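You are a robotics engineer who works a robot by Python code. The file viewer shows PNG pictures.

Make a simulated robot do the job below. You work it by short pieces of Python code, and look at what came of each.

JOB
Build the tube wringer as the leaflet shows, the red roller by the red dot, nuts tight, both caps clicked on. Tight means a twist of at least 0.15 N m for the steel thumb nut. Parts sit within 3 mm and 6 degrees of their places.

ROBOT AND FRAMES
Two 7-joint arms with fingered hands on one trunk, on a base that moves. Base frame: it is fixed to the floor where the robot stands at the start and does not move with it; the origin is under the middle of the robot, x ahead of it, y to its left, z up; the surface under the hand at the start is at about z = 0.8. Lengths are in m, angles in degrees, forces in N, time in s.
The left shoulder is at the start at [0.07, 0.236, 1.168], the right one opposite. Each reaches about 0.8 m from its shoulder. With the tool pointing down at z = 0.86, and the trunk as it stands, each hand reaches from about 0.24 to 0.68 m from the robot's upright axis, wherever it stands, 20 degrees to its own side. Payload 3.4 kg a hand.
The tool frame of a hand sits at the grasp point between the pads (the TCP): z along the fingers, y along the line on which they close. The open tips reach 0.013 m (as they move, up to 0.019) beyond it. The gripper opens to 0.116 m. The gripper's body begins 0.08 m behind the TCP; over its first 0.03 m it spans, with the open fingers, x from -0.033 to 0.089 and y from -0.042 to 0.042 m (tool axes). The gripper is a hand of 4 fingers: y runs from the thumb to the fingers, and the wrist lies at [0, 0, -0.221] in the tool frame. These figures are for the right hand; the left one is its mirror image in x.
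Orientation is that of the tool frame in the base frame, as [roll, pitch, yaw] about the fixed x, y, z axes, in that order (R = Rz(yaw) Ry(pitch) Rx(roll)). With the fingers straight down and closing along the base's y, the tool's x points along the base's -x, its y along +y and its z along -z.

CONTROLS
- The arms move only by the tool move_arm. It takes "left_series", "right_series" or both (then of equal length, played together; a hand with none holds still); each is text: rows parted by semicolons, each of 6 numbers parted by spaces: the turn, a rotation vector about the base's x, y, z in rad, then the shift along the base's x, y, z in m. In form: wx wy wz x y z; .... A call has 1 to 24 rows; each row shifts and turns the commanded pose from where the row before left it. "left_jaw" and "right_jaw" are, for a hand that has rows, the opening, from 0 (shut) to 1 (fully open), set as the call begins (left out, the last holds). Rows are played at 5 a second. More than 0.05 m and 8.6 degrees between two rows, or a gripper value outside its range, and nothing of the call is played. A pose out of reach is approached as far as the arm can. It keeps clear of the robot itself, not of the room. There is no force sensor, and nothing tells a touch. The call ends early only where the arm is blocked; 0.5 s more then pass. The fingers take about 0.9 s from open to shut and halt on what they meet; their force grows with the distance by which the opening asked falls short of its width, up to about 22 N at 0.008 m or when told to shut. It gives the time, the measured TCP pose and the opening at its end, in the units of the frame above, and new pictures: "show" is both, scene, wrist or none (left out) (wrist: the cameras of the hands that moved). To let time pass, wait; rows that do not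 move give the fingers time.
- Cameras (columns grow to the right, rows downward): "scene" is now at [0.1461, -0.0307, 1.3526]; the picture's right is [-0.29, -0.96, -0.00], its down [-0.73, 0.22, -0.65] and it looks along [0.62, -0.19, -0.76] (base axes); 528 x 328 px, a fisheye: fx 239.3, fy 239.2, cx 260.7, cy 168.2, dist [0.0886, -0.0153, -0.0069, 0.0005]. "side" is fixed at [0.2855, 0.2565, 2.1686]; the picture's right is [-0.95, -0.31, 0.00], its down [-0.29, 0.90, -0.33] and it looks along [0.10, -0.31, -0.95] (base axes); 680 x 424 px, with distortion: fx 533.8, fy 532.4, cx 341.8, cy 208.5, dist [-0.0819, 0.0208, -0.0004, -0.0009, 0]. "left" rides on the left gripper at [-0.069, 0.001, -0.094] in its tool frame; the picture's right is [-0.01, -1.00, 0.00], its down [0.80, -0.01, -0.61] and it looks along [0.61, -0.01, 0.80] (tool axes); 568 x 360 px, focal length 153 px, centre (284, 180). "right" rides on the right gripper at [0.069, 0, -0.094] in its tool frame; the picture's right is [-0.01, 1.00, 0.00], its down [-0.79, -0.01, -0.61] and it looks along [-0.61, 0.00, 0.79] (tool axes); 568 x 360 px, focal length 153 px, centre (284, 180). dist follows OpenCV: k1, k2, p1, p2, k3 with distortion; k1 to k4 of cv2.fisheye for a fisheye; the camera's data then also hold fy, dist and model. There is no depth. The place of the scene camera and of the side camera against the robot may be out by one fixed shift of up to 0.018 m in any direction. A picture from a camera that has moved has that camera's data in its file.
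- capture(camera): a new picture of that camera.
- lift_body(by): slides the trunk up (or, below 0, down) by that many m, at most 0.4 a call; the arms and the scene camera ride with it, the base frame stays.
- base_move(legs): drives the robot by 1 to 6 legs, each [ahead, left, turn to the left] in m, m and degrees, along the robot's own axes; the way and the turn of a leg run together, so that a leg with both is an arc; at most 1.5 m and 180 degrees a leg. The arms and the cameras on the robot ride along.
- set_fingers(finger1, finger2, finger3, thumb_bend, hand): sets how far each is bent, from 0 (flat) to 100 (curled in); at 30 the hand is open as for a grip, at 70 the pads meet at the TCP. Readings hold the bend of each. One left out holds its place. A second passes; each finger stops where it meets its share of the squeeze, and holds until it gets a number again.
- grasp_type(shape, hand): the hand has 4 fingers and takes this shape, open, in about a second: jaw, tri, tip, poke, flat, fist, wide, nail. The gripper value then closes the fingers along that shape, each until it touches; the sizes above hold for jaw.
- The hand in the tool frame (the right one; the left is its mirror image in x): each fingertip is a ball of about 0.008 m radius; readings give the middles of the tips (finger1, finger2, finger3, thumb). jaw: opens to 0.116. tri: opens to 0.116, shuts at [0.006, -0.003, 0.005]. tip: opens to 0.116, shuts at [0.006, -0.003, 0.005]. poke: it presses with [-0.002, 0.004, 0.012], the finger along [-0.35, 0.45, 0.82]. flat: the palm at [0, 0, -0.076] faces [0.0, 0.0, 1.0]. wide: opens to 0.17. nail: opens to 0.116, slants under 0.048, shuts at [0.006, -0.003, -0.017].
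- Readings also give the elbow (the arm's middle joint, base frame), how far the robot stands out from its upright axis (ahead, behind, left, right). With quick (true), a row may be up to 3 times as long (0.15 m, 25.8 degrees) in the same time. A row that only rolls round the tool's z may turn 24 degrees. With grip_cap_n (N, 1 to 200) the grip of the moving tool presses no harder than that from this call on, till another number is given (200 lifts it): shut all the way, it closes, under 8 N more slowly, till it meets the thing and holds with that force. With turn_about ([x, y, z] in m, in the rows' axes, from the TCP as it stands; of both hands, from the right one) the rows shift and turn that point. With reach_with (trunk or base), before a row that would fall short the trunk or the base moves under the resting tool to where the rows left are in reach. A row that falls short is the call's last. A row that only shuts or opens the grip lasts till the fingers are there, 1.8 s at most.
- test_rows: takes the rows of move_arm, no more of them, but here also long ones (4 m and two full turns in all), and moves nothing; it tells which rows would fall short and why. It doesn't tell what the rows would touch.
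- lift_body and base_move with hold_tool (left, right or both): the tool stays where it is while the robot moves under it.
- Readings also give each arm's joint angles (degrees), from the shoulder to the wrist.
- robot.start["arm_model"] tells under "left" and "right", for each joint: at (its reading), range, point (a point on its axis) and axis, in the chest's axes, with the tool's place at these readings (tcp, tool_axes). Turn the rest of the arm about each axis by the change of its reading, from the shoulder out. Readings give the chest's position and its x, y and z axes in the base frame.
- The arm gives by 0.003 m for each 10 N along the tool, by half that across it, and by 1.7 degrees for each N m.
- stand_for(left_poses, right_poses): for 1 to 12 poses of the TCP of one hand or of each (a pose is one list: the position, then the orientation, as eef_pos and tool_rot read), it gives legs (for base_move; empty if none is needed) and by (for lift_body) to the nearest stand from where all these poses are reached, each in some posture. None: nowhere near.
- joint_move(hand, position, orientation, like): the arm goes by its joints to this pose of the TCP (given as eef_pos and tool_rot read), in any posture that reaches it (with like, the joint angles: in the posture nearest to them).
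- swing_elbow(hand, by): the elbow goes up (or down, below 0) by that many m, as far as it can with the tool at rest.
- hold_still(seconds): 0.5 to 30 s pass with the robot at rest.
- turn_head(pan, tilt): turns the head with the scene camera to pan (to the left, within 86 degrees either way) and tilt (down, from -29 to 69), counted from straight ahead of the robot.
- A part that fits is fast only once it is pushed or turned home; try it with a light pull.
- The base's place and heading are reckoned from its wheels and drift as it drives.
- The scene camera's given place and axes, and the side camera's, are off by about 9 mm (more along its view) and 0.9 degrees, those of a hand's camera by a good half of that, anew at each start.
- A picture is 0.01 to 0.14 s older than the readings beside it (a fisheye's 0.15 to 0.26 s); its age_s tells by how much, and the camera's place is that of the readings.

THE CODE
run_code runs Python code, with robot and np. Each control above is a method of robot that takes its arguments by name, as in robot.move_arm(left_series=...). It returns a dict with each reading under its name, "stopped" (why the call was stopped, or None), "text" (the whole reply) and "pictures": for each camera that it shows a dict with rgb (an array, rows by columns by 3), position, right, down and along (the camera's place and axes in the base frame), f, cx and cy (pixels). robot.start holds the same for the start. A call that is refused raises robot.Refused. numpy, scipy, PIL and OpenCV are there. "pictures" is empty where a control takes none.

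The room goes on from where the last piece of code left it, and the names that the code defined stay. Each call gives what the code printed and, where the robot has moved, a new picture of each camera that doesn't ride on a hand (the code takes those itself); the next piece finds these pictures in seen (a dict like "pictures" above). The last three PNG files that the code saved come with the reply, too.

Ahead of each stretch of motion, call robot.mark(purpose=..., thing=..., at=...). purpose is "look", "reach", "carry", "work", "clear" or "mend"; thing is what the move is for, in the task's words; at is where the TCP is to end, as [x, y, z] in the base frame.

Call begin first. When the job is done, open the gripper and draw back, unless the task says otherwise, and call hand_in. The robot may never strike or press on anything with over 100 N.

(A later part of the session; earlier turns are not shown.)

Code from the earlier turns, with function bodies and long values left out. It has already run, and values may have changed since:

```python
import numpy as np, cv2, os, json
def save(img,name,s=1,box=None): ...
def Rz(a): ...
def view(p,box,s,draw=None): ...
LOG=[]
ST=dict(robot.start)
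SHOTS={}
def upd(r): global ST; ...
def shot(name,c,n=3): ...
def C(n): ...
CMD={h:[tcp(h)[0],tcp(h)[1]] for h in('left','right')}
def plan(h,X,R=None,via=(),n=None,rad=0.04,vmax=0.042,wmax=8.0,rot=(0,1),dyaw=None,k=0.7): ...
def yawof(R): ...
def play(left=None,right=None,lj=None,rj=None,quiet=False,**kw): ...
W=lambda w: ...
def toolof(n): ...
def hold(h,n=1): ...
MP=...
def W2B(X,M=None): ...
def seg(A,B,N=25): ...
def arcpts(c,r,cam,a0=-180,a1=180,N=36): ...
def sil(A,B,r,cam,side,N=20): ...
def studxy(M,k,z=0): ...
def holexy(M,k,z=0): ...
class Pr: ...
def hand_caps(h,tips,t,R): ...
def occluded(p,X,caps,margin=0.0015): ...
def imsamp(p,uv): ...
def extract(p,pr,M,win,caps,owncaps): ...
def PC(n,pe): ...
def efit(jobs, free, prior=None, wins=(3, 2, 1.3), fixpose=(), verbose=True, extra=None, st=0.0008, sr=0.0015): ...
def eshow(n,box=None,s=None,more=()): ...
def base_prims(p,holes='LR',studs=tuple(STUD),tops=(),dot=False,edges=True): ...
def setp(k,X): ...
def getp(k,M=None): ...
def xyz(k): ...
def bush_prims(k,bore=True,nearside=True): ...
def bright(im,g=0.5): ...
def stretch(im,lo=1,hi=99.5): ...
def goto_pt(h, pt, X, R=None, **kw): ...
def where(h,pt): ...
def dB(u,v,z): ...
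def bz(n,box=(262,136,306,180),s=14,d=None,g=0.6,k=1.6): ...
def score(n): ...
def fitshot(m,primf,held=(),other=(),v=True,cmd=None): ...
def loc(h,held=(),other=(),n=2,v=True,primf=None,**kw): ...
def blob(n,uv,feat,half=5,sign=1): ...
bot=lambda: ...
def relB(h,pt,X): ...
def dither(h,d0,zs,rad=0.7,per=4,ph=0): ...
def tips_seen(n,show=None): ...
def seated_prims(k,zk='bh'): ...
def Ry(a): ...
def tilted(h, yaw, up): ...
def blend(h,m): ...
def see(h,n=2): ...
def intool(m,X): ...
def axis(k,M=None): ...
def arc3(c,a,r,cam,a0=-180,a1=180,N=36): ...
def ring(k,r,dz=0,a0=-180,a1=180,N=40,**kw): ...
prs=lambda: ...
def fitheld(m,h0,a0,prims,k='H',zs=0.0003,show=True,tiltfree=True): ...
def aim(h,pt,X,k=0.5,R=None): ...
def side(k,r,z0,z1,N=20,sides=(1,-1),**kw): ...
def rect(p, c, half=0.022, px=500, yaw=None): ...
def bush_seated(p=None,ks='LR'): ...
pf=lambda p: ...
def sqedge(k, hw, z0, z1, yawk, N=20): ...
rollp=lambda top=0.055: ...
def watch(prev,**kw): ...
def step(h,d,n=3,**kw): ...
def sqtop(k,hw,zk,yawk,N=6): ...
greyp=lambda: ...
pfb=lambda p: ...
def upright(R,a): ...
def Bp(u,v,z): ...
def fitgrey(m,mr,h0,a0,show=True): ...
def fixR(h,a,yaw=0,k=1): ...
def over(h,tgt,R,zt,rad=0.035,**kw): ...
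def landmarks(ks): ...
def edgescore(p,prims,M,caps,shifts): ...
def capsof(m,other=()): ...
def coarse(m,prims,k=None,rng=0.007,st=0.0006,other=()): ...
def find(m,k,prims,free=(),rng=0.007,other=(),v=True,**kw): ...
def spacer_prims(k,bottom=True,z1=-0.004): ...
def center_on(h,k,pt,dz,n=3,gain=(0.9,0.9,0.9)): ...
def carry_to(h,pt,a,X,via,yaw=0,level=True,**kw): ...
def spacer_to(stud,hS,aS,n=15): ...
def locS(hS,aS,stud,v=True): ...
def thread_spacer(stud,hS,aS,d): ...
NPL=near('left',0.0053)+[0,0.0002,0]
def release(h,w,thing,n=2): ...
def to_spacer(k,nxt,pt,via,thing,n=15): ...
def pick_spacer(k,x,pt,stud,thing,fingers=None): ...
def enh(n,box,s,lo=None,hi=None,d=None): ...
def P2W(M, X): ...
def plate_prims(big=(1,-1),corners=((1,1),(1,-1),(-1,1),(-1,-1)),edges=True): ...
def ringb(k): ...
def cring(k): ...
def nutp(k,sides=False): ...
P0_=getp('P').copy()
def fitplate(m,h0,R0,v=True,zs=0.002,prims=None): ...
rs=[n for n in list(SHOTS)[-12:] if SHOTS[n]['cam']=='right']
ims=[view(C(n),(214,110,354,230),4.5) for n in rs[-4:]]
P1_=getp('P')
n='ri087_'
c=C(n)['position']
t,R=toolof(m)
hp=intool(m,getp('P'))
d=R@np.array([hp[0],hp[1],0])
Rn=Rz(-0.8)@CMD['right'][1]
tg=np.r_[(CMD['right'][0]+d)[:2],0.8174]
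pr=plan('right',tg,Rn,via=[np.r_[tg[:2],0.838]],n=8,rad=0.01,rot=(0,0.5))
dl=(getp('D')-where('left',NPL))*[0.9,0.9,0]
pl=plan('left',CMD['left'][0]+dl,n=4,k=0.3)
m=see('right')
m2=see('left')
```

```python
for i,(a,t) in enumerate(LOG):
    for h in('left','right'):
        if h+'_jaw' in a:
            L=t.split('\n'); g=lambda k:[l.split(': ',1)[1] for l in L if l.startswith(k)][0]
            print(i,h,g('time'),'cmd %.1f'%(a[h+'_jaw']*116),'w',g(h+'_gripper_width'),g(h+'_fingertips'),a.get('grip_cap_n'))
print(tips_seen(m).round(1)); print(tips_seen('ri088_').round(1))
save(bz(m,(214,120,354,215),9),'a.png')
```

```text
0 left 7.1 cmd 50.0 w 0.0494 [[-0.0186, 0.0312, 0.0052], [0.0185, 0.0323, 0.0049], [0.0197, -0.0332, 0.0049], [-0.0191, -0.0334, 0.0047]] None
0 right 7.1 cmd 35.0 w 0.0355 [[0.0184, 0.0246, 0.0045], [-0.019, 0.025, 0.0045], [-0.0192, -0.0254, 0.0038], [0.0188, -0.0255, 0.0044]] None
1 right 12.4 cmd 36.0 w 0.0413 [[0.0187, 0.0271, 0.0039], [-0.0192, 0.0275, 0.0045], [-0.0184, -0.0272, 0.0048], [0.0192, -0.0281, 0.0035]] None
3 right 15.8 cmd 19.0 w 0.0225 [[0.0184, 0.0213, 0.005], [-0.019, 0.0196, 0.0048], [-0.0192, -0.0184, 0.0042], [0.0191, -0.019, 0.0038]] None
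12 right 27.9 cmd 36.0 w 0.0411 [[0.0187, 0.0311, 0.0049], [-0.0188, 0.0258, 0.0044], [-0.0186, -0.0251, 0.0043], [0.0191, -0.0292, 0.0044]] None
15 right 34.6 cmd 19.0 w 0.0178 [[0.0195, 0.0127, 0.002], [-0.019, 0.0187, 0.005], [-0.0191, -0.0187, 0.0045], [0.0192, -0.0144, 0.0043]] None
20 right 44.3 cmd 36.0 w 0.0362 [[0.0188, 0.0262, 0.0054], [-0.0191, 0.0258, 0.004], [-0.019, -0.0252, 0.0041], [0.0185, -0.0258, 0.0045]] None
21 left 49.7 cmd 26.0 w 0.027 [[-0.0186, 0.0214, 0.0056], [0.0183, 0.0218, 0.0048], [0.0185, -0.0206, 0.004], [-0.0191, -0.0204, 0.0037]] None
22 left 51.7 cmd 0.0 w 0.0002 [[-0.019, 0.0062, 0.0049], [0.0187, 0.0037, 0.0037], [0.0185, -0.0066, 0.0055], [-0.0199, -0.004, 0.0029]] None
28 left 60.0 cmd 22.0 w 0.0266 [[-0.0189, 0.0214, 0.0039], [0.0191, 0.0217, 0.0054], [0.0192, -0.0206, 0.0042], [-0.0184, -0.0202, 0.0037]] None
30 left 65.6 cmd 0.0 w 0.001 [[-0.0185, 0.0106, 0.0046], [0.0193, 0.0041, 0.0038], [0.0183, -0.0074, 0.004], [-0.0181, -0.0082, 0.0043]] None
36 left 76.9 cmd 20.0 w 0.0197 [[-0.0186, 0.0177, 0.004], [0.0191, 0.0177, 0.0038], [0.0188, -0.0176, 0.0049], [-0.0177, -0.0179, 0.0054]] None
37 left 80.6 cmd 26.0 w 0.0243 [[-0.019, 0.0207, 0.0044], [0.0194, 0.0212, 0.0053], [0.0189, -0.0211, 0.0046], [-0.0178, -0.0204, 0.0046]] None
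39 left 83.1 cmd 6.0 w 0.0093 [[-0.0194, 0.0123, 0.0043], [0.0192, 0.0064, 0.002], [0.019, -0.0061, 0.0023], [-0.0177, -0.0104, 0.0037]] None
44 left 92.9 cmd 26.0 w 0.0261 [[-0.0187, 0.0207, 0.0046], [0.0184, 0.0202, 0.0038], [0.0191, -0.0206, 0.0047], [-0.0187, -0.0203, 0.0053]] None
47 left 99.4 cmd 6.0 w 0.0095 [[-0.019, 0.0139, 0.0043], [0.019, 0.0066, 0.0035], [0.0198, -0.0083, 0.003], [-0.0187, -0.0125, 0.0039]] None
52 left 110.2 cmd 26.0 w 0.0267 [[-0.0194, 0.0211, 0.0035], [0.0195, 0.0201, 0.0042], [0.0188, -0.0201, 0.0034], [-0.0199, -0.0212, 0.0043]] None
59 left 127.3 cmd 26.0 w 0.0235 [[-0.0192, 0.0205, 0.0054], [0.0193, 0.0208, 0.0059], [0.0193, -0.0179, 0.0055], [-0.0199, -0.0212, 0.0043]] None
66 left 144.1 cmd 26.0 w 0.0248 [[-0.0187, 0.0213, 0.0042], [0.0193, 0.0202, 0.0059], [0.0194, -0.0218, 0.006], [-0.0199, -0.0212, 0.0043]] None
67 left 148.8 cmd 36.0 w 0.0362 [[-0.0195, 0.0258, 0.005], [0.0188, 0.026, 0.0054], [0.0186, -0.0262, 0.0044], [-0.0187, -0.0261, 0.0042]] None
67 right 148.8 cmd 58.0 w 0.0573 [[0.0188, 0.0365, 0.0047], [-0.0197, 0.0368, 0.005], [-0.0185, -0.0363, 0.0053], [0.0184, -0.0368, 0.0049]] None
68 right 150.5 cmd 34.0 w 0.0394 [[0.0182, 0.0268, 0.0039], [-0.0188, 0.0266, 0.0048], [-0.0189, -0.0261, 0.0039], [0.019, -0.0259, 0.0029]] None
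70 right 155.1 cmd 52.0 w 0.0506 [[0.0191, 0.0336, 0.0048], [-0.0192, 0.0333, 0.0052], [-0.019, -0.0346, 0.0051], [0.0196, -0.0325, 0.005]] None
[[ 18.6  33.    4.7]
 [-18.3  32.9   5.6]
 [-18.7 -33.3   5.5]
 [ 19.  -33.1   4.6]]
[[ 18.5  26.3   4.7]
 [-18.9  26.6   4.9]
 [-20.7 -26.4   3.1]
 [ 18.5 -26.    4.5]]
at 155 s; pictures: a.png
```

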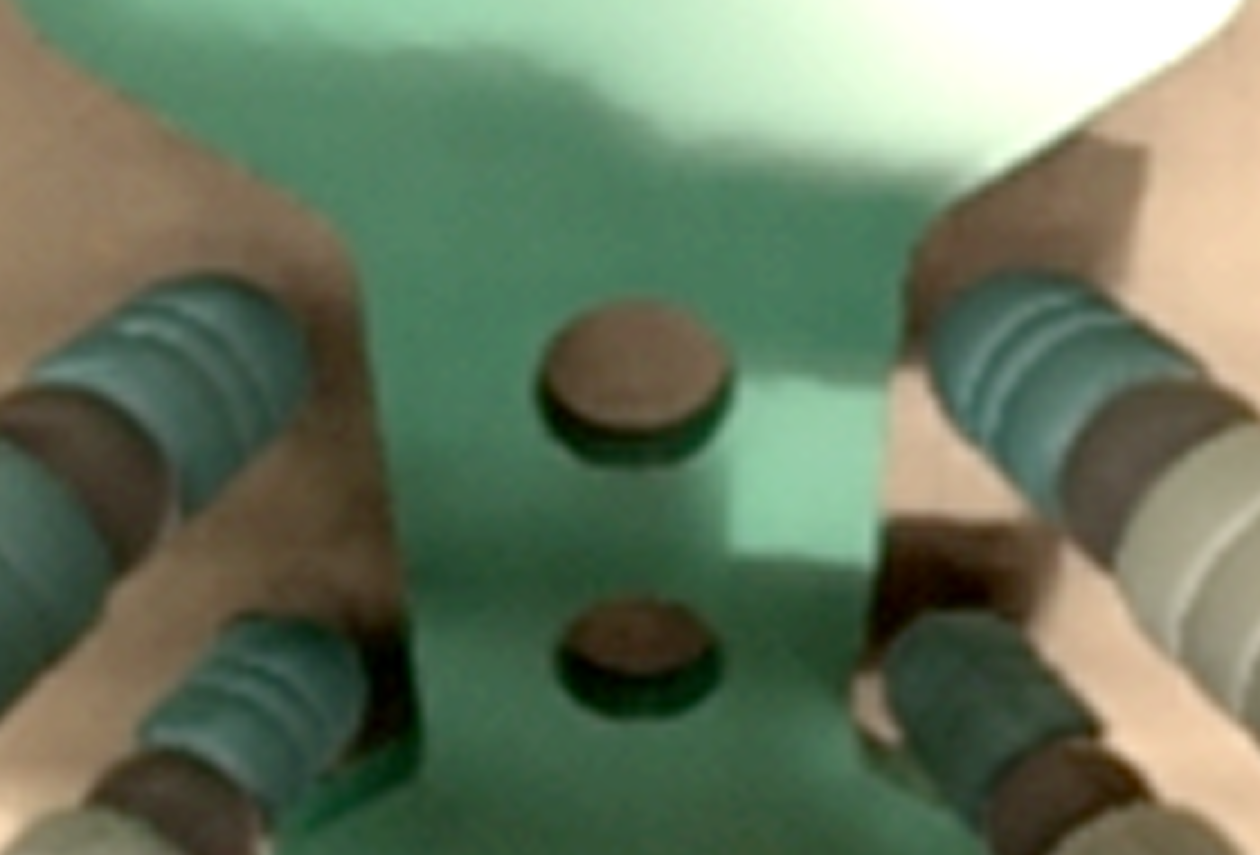

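```python
c,R=CMD['right']
pr=[(c+[0,0,z],R) for z in(0.002,0.003,0.003,0.003,0.003)]
play(left=hold('left',5),right=pr,lj=W(0.019),rj=W(0.040))
print(ST['right_fingertips']); print(ST['left_fingertips'])
m=see('right'); m2=see('left')
efit({m:(plate_prims(),)},xyz('P')+['Pyaw'],prior=dict(Pyaw=0.05,Pz=0.005),fixpose=[m]); print(intool(m,getp('P'))*1000,np.degrees(MP['Pyaw']))
print(tips_seen(m).round(1))
x=find(m2,'D',cring('D'),free=['Dz'],prior={'Dz':0.002})
save(bz(m,(214,120,354,215),9),'a.png'); save(view(C(m2),(214,110,354,230),7),'b.png')
```

```text
["left joints allow a turn about the tool's z of: [150.0, -190.0]", "right joints allow a turn about the tool's z of: [210.0, -130.0]"]
left t=156.6 [0.7277 0.1547 0.8251] yaw 30.8 err mm [-2.5  0.2 -0.7] deg [ 0.1 -0.1  0.2] w 0.0184 q [97, 55, -122, 85, -83, 64, -18] chest z 1.1679
right t=156.6 [ 0.3793 -0.4356  0.8235] yaw 164.7 err mm [1.3 1.  3.1] deg [ 0.   0.1 -0.1] w 0.0424 q [65, 89, -92, 134, -110, 71, -40] chest z 1.1679
[[0.0197, 0.0277, 0.0042], [-0.0182, 0.0284, 0.0041], [-0.0196, -0.0278, 0.0038], [0.0192, -0.028, 0.0036]]
[[-0.019, 0.0181, 0.0041], [0.0194, 0.0073, 0.0007], [0.0189, -0.0058, 0.0009], [-0.0195, -0.0176, 0.0039]]
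Px=377.79(0.04) Py=-435.39(0.05) Pz=815.99(0.09) Pyaw=-15.25(0.06)
ri094_  ph1:32/0.14 ph-1:30/0.11 pc11:20/0.21 pc1-1:20/0.15 pc-11:18/0.43 pc-1-1:14/0.34 pw:23/0.15 pa:16/0.35 pb:49/0.20
[-1.0562  0.0039  5.9629] -15.252607483862649
[[ 18.4  27.7   4.5]
 [-18.7  27.5   5.3]
 [-18.9 -27.8   4.9]
 [ 18.4 -27.9   4.5]]
Dx=745.42(0.23) Dy=164.62(0.15) Dz=820.70(0.55)
le095_  D_ofr:29/0.22 D_ofb:40/0.36
D coarse [ 0.2 -1.6] in tool [-18.83  -0.32   4.75]
at 157 s; pictures: scene, side, a.png, b.png
```

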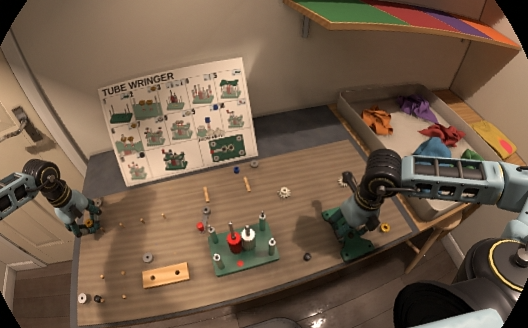

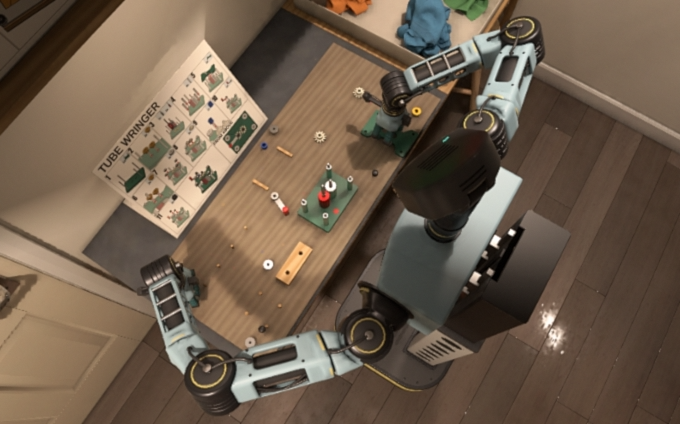

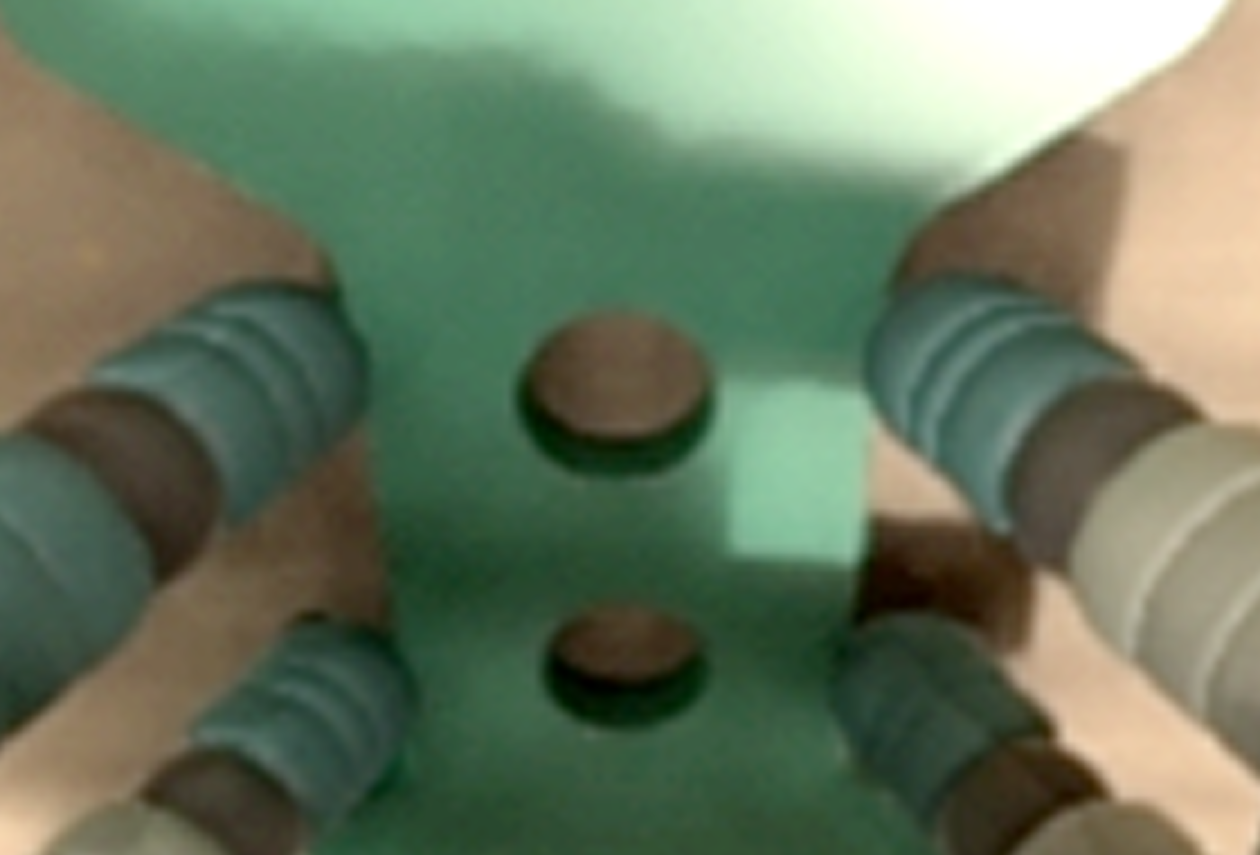

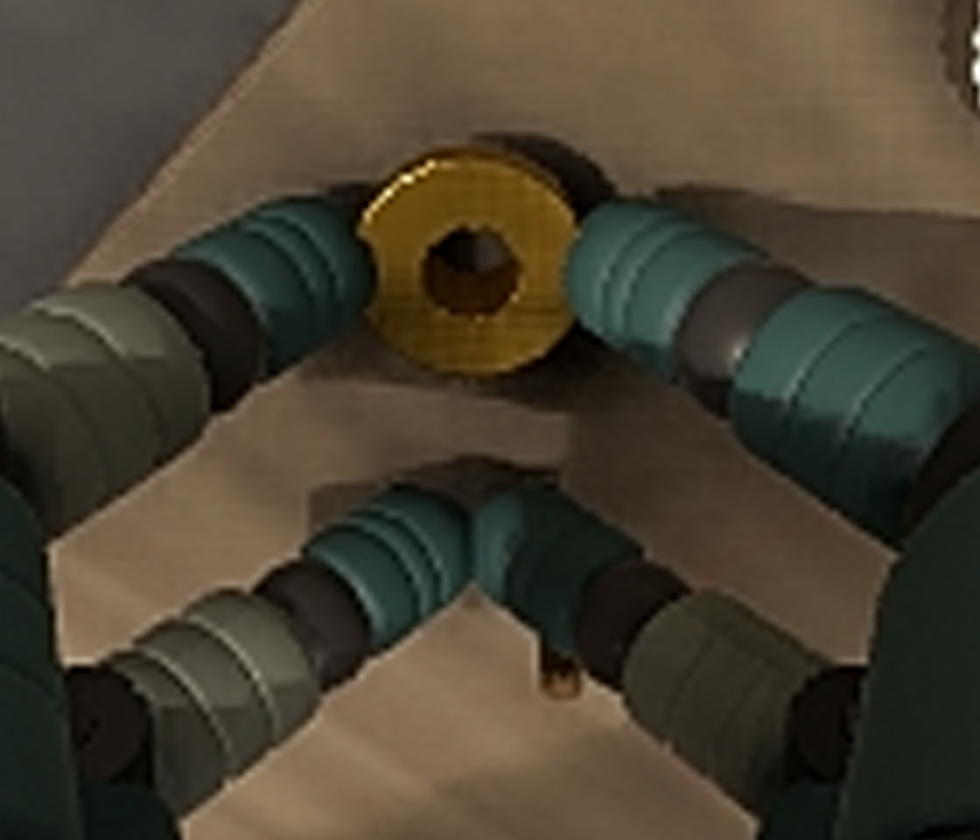

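```python
c,R=CMD['right']
robot.mark(purpose='carry',thing='top plate',at=(c+[0,0,0.015]).tolist())
play(right=[(c+[0,0,z],R) for z in(0.002,0.005,0.009,0.013,0.015)])
print(ST['right_fingertips'])
m=see('right')
hP,RP=fitplate(m,np.array([-0.001,0,0.006]),toolof(m)[1].T@Rz(np.degrees(MP['Pyaw'])),zs=0.01)
print(tips_seen(m).round(1))
save(eshow(m),'a.png')
```

```text
["right joints allow a turn about the tool's z of: [210.0, -130.0]"]
right t=158.3 [ 0.379  -0.4357  0.8344] yaw 164.7 err mm [ 1.   0.9 -1. ] deg [ 0.   0.1 -0.1] w 0.0397 q [66, 90, -91, 135, -108, 73, -40] chest z 1.1679
[[0.0185, 0.0268, 0.0047], [-0.0187, 0.0278, 0.005], [-0.0181, -0.0267, 0.0051], [0.0192, -0.0282, 0.0048]]
Px=378.20(0.09) Py=-436.97(0.23) Pz=827.72(0.21) Pyaw=-15.83(0.21) Ptx=-0.30(0.23) Pty=-1.21(0.41)
ri096_  ph1:3/0.46 ph-1:8/0.60 pc11:7/0.50 pc1-1:10/0.24 pc-11:4/0.14 pc-1-1:10/0.84 pw:16/0.47 pb:30/0.33
plate in tool [-0.003   0.6649  7.3488] tilt uv [ 0.01 -1.25] yaw-YB -1.4321734735865164
[[ 18.7  26.8   4.6]
 [-18.8  26.8   5.2]
 [-18.7 -27.3   4.9]
 [ 18.7 -27.7   4.8]]
at 158 s; pictures: scene, side, a.png
```

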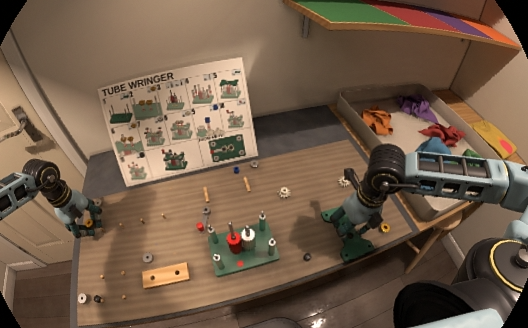

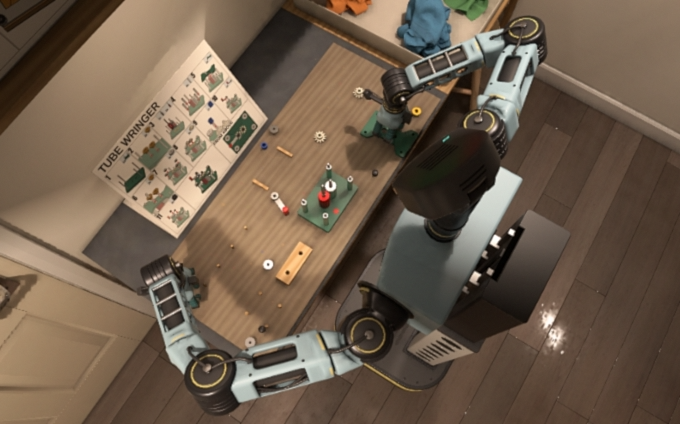

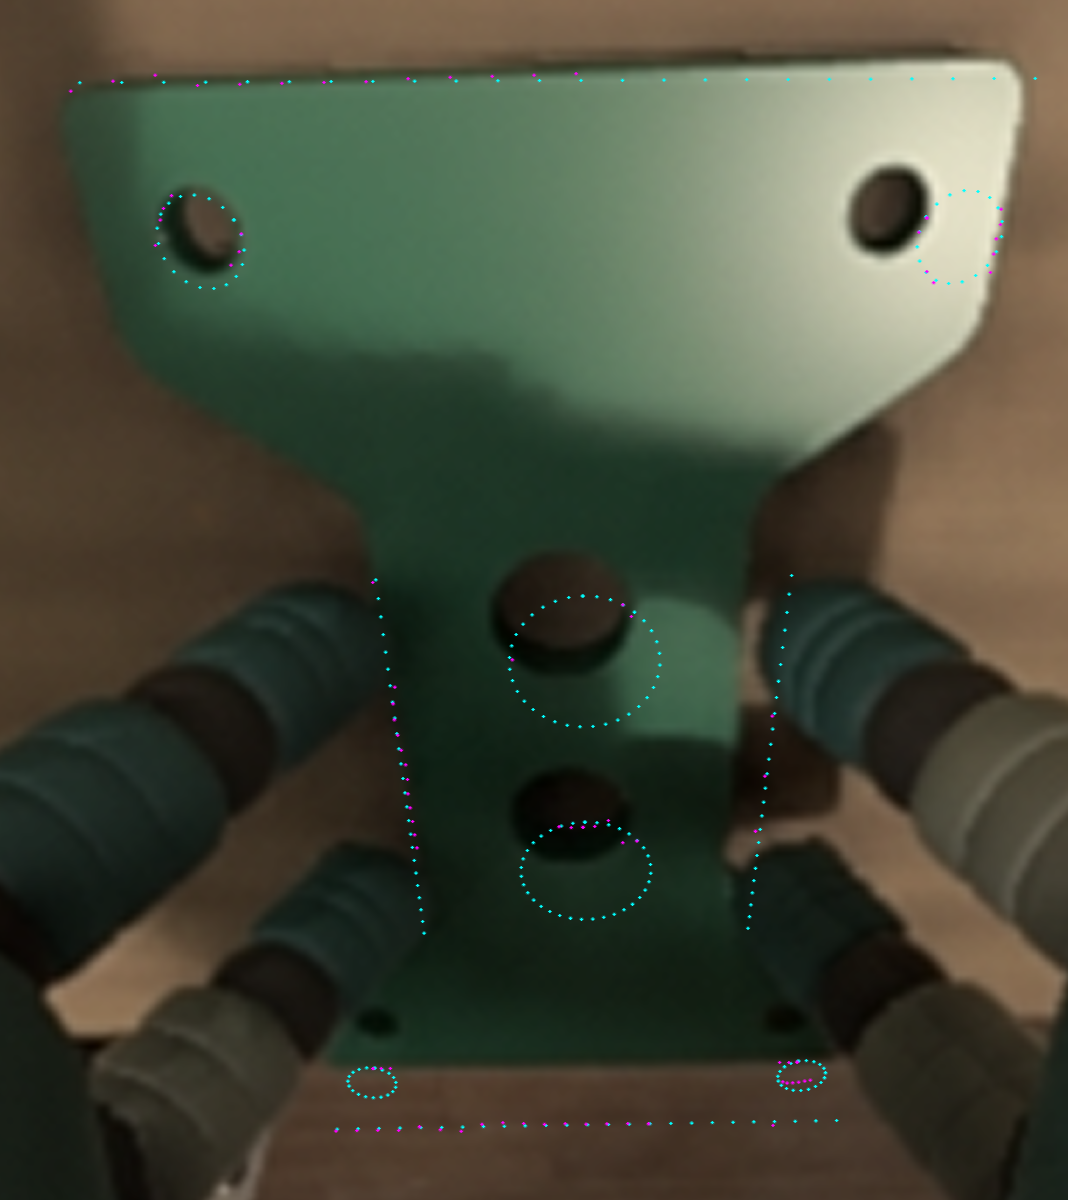

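```python
setp('P',P1_); MP.update(Ptx=0,Pty=0,Pyaw=np.radians(-13.6))
coarse(m,plate_prims(),'P',rng=0.005)
efit({m:(plate_prims(),)},xyz('P')+['Pyaw'],prior=dict(Pyaw=0.05,Pz=0.003),fixpose=[m]); hp=intool(m,getp('P')); print(hp*1000,np.degrees(MP['Pyaw']))
t,R=toolof(m); d=R@np.array([hp[0],hp[1],0]); dy=np.degrees(MP['Pyaw'])-(yawof(R)-180); print(d,dy)
tg=CMD['right'][0]+d*[1,1,0]
robot.mark(purpose='mend',thing='top plate',at=[tg[0],tg[1],0.82])
r=upd(robot.grasp_type(shape='nail',hand='right')); print(ST['right_fingertips'],ST['right_gripper_width'],ST['right_eef_pos'])
play(right=plan('right',tg,Rz(dy)@CMD['right'][1],n=4,k=0.3),rj=W(0.048))
print(ST['right_fingertips'],ST['right_bend'])
m=see('right')
efit({m:(plate_prims(),)},xyz('P')+['Pyaw'],prior=dict(Pyaw=0.05,Pz=0.003),fixpose=[m]); hp=intool(m,getp('P')); print(hp*1000,np.degrees(MP['Pyaw']))
save(bz(m,(174,110,394,260),6),'a.png')
```

```text
Px=378.62(0.05) Py=-434.47(0.06) Pz=816.01(0.10) Pyaw=-14.52(0.06)
ri096_  ph1:32/0.09 ph-1:36/0.13 pc11:20/0.17 pc1-1:20/0.13 pc-11:7/0.44 pc-1-1:9/0.39 pw:41/0.17 pa:16/0.14 pb:47/0.11
[-0.2395 -1.8539 19.0643] -14.516500073563815
[0.0003 0.0019 0.    ] 0.7186211204301749
[[0.0186, 0.0634, 0.0053], [-0.0181, 0.0649, 0.0052], [-0.0196, -0.0645, 0.005], [0.0193, -0.0653, 0.0057]] 0.1159 [0.379, -0.4356, 0.8342]
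["right joints allow a turn about the tool's z of: [210.0, -130.0]"]
right t=161.4 [ 0.3808 -0.4349  0.8336] yaw 165.1 err mm [ 2.6 -0.2 -1.8] deg [ 0.1  0.2 -0.4] w 0.0483 q [65, 90, -91, 135, -108, 73, -41] chest z 1.1679
[[0.0185, 0.0286, -0.0135], [-0.0195, 0.028, -0.0141], [-0.0191, -0.0287, -0.0129], [0.0192, -0.0294, -0.0122]] [58.0, 58.0, 58.0, 48.0]
Px=377.63(0.05) Py=-434.14(0.05) Pz=816.90(0.10) Pyaw=-14.69(0.06)
ri097_  ph1:36/0.08 ph-1:36/0.12 pc11:20/0.17 pc1-1:20/0.10 pc-11:2/0.17 pw:50/0.16 pa:16/0.20 pb:45/0.11
[-1.5903 -0.5557 17.5158] -14.686630664483902
at 161 s; pictures: scene, side, a.png
```

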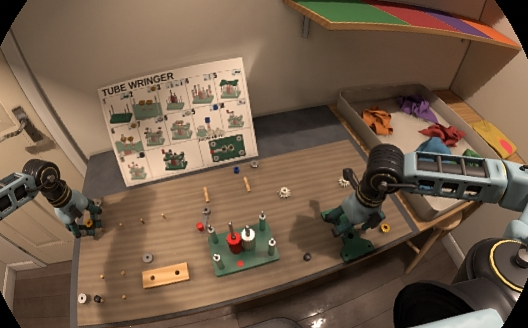

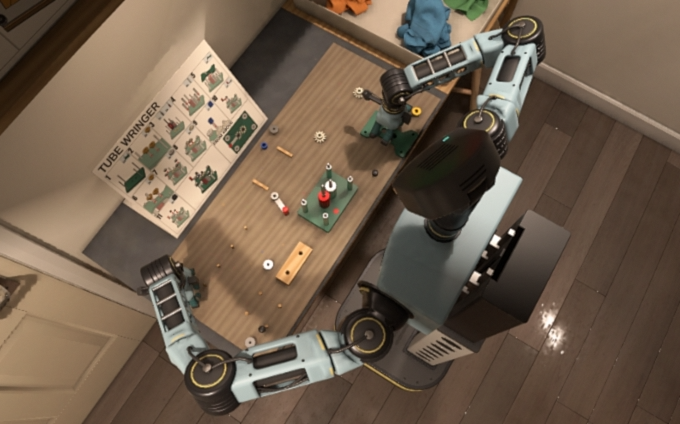

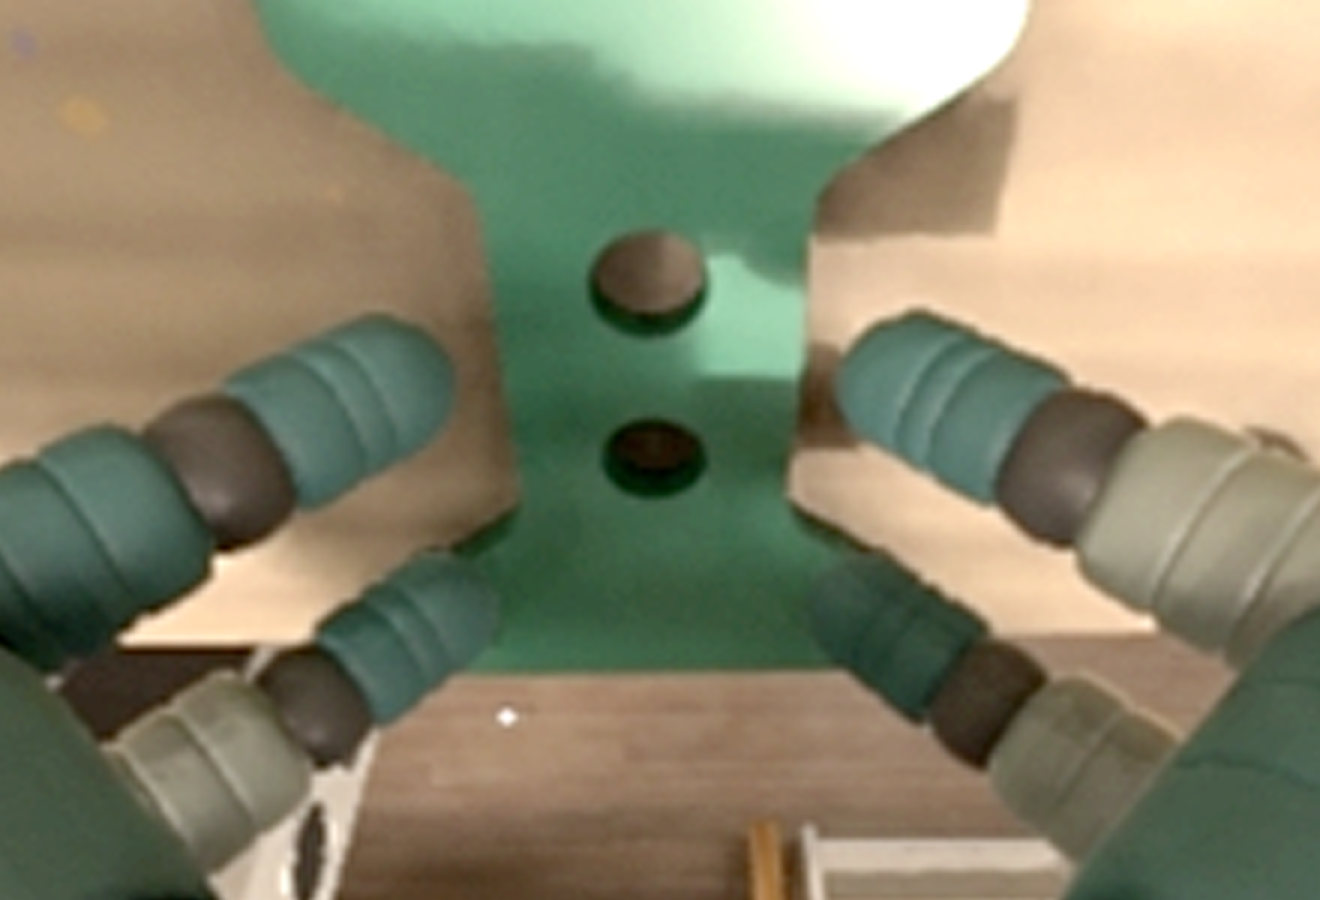

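```python
shot('nail1','right',6); blend('right','nail1'); p=C('nail1'); t,R=toolof('nail1')
def sph(c,r,cam,N=60):
    d=c-cam; L=np.linalg.norm(d); d/=L; e1=np.cross(d,[0,0,1]); e1/=np.linalg.norm(e1); e2=np.cross(d,e1)
    a=np.linspace(0,2*np.pi,N); return c-d*r*r/L+r*np.sqrt(1-r*r/L/L)*(np.outer(np.cos(a),e1)+np.outer(np.sin(a),e2))
F=[[0.019,0.0287,-0.0132],[-0.019,0.0287,-0.0132],[-0.019,-0.0287,-0.0132],[0.019,-0.0287,-0.0132]]
d=[(sph(t+R@np.array(f),0.008,p['position']),(255,255,0)) for f in F]
a=np.hstack([bz('nail1',(196,150,262,206),10,d),bz('nail1',(302,150,368,206),10,d)])
b=np.hstack([bz('nail1',(206,190,272,246),10,d),bz('nail1',(296,190,362,246),10,d)])
save(np.vstack([a,b]),'a.png')
save(p['rgb'],'b.png',2)
```

```text
at 161 s; pictures: a.png, b.png
```

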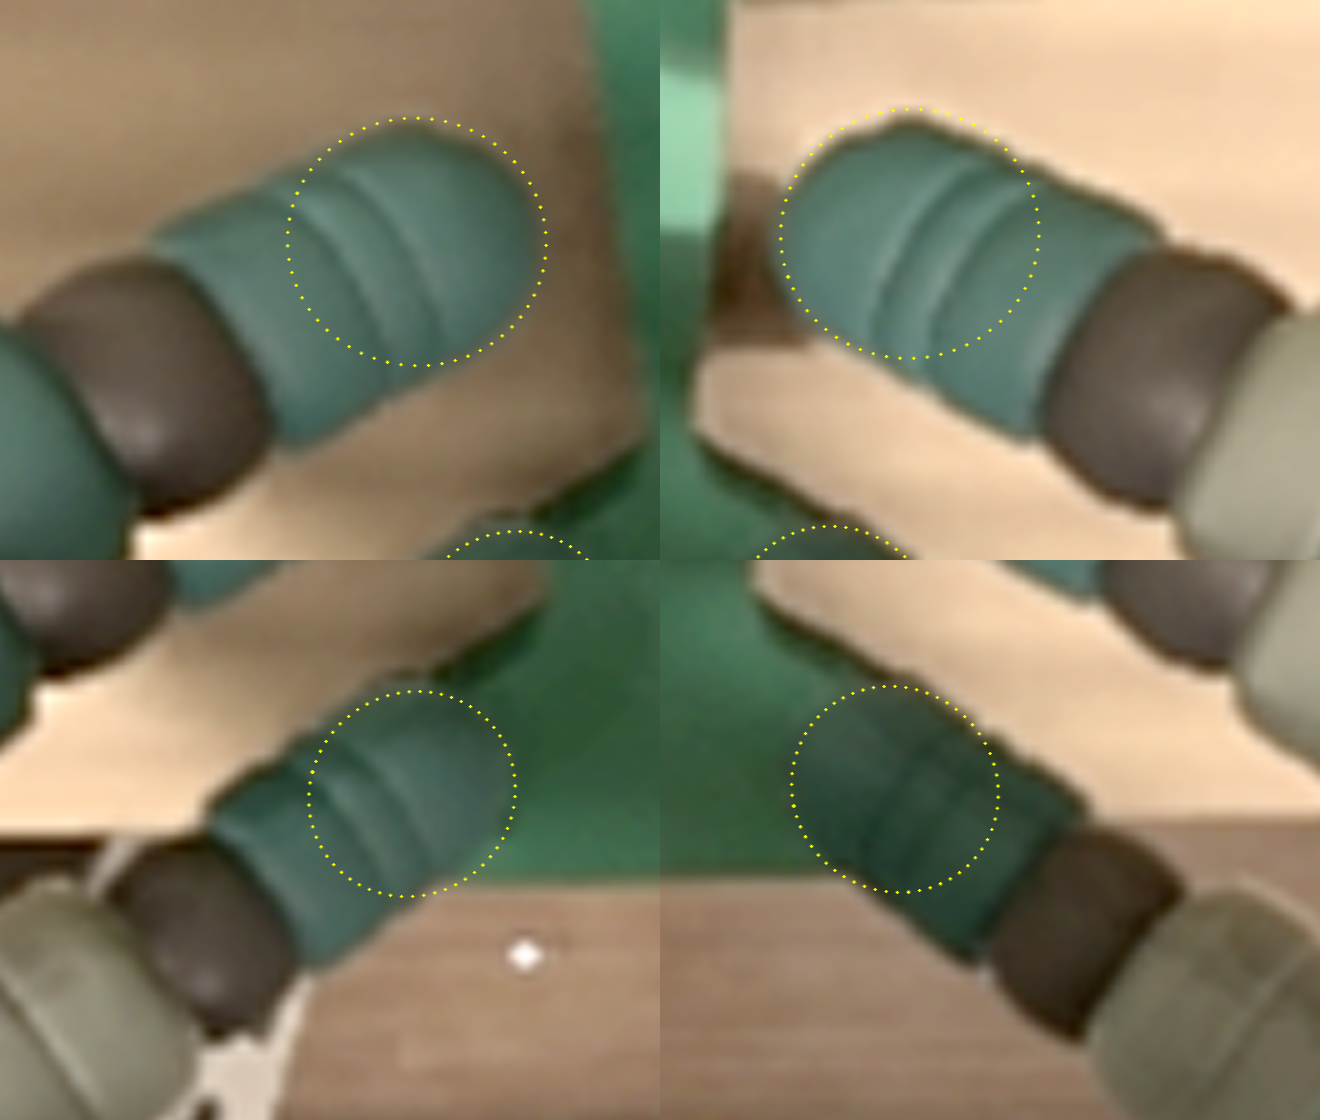

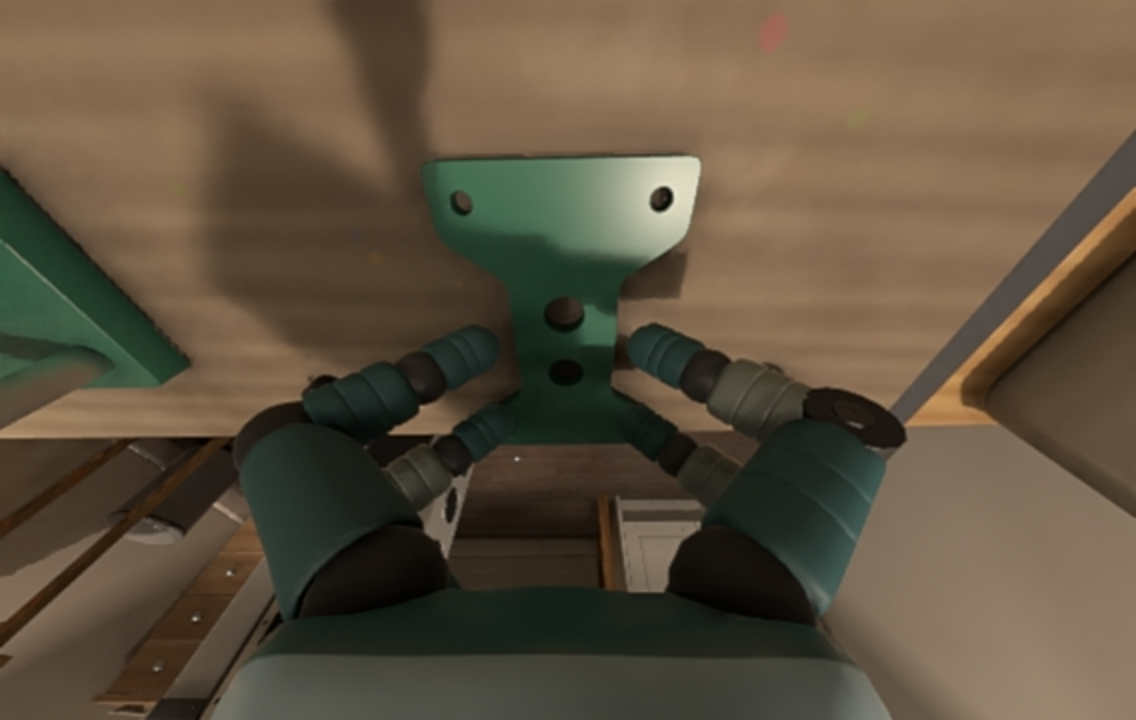

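```python
t,R=toolof(m); d=R@np.array([hp[0],hp[1],0])
tg=CMD['right'][0]+d*[0.8,0.8,0]; tg[2]=0.826
play(right=plan('right',tg,Rz(0.2)@CMD['right'][1],n=4,k=0.3),rj=W(0.052))
print(ST['right_fingertips'],ST['right_bend'])
m=see('right')
efit({m:(plate_prims(),)},xyz('P')+['Pyaw'],prior=dict(Pyaw=0.05,Pz=0.003),fixpose=[m]); hp=intool(m,getp('P')); print(hp*1000,np.degrees(MP['Pyaw']))
save(bz(m,(174,110,394,260),6),'a.png')
```

```text
["right joints allow a turn about the tool's z of: [210.0, -130.0]"]
right t=162.9 [ 0.3797 -0.4344  0.8268] yaw 165.7 err mm [ 2.6 -0.4  0.8] deg [0.2 0.3 0. ] w 0.0518 q [64, 89, -91, 135, -110, 72, -41] chest z 1.1679
[[0.0189, 0.0323, -0.0109], [-0.019, 0.0317, -0.0103], [-0.0188, -0.0317, -0.0114], [0.0198, -0.0323, -0.0108]] [55.0, 55.0, 55.0, 48.0]
Px=378.28(0.04) Py=-434.07(0.05) Pz=816.28(0.08) Pyaw=-14.63(0.05)
ri098_  ph1:34/0.10 ph-1:36/0.14 pc11:20/0.14 pc1-1:20/0.17 pc-11:13/0.30 pc-1-1:13/0.62 pw:50/0.17 pa:16/0.10 pb:48/0.08
[-0.1826 -0.3028 10.0935] -14.628877936381935
at 163 s; pictures: scene, side, a.png
```

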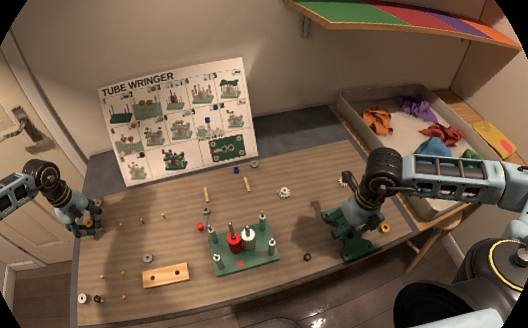

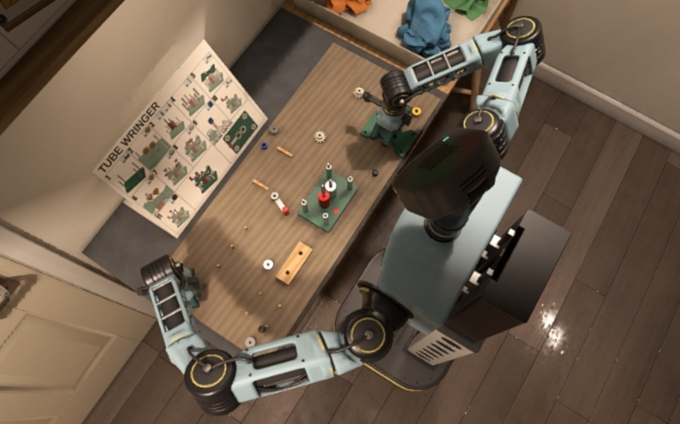

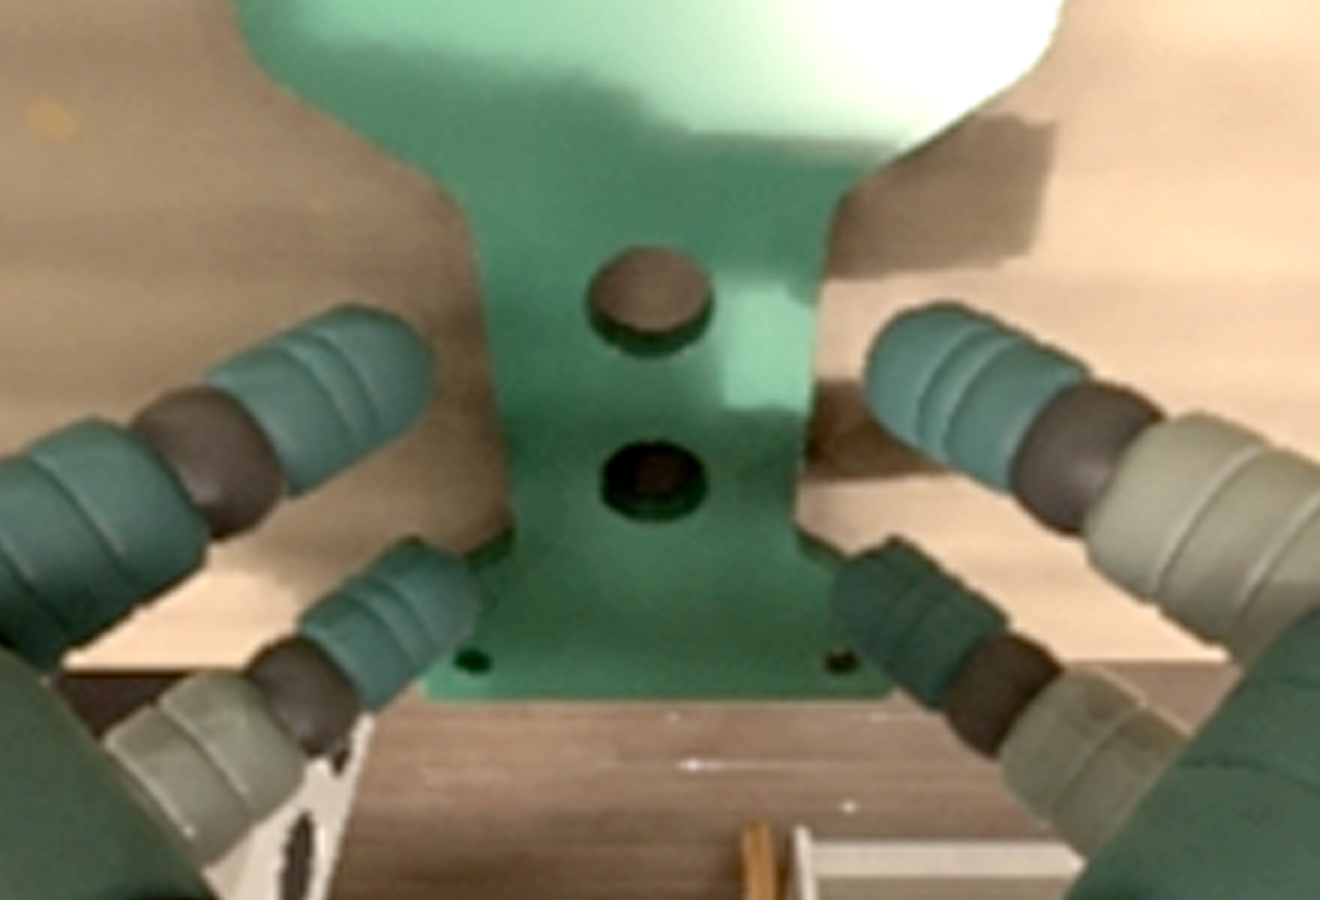

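```python
c,R=CMD['right']; tg=c.copy(); tg[2]=0.8025
play(right=plan('right',tg,n=6,k=0.5))
print(ST['right_fingertips'])
m=see('right')
setp('P',[MP['Px'],MP['Py'],toolof(m)[0][2]+0.0105])
coarse(m,plate_prims(),'P',rng=0.004)
efit({m:(plate_prims(),)},xyz('P')+['Pyaw'],prior=dict(Pyaw=0.05,Pz=0.005),fixpose=[m]); hp=intool(m,getp('P')); print(hp*1000,np.degrees(MP['Pyaw']))
save(bz(m,(174,110,394,260),6),'a.png')
```

```text
["right joints allow a turn about the tool's z of: [210.0, -130.0]"]
right t=164.4 [ 0.3769 -0.4334  0.8067] yaw 165.7 err mm [-0.2  0.6  4.2] deg [-0.1  0.   0. ] w 0.0513 q [62, 87, -93, 133, -113, 69, -40] chest z 1.1676
[[0.0189, 0.0323, -0.0109], [-0.019, 0.0317, -0.0103], [-0.0188, -0.0317, -0.0114], [0.02, -0.0315, -0.0103]]
Px=378.38(0.04) Py=-434.03(0.04) Pz=814.20(0.06) Pyaw=-14.54(0.05)
ri099_  ph1:36/0.13 ph-1:36/0.12 pc11:20/0.16 pc1-1:20/0.29 pc-11:20/0.24 pc-1-1:20/0.37 pw:48/0.20 pa:16/0.10 pb:50/0.22
[ 1.5228 -0.0959 -9.2392] -14.537131103433136
at 164 s; pictures: scene, side, a.png
```

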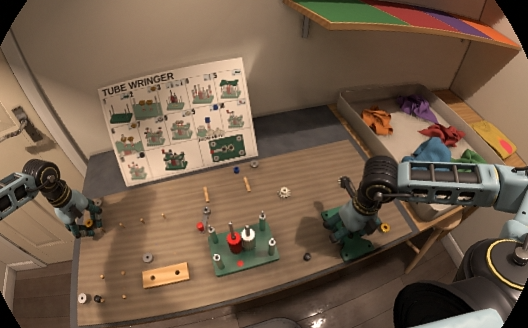

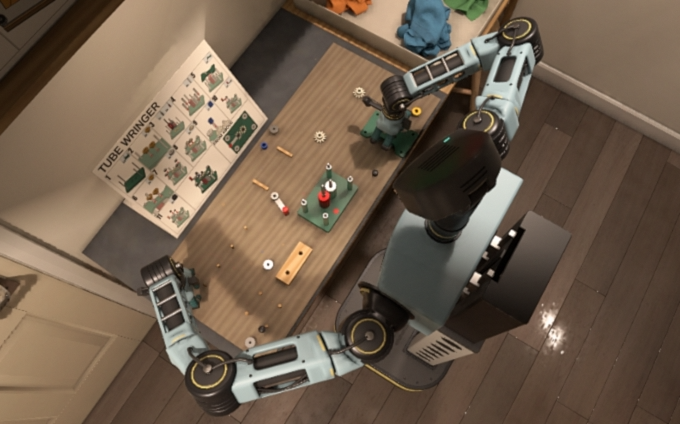

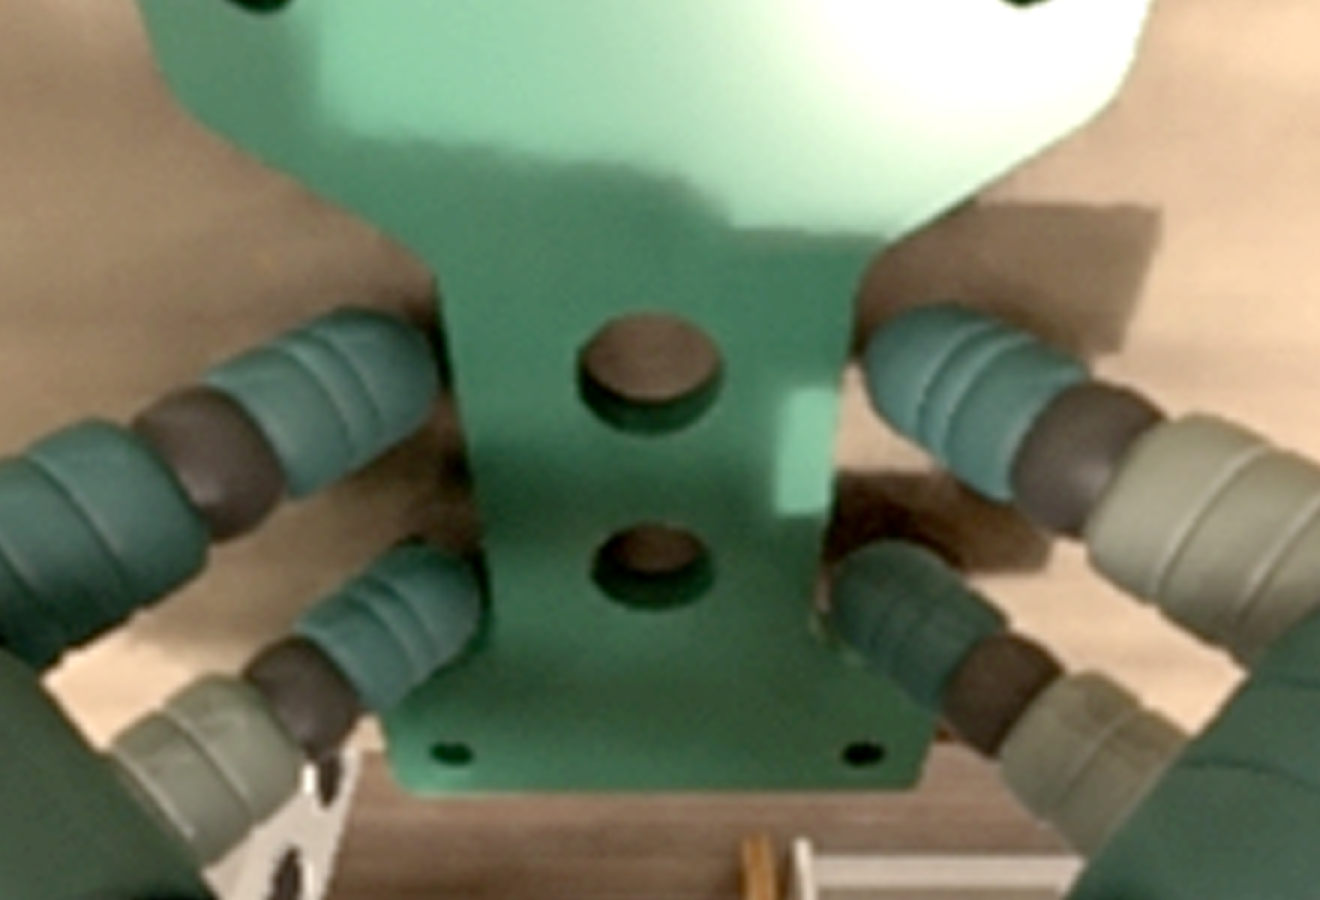

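```python
c,R=CMD['right']
play(right=[(c+[0,0,z],R) for z in(-0.001,-0.002,-0.002,-0.002,-0.002)],rj=0)
print(ST['right_fingertips'],ST['right_bend'])
m=see('right')
setp('P',[MP['Px'],MP['Py'],toolof(m)[0][2]+0.012])
coarse(m,plate_prims(),'P',rng=0.004)
hP,RP=fitplate(m,intool(m,getp('P')),toolof(m)[1].T@Rz(np.degrees(MP['Pyaw'])),zs=0.01)
save(bz(m,(174,110,394,260),6),'a.png'); save(eshow(m),'b.png')
```

```text
["right joints allow a turn about the tool's z of: [210.0, -130.0]"]
right t=165.9 [ 0.3781 -0.4337  0.8065] yaw 165.7 err mm [1.  0.3 6. ] deg [-0.1  0.1  0. ] w 0.0284 q [62, 87, -93, 132, -113, 69, -40] chest z 1.1675
[[0.0188, 0.0229, -0.0169], [-0.0191, 0.0235, -0.0169], [-0.0189, -0.0227, -0.0169], [0.0193, -0.0232, -0.0169]] [63.0, 63.0, 64.0, 48.0]
Px=378.11(0.04) Py=-434.06(0.05) Pz=813.56(0.07) Pyaw=-14.30(0.08) Ptx=0.13(0.09) Pty=0.26(0.27)
ri100_  ph1:35/0.22 ph-1:35/0.13 pc11:20/0.14 pc1-1:20/0.28 pc-11:6/0.52 pc-1-1:5/0.19 pw:17/0.15 pa:16/0.08 pb:47/0.19
plate in tool [ 0.5781  0.0834 -9.6679] tilt uv [0.06 0.28] yaw-YB 0.10527670089310881
at 166 s; pictures: scene, side, a.png, b.png
```

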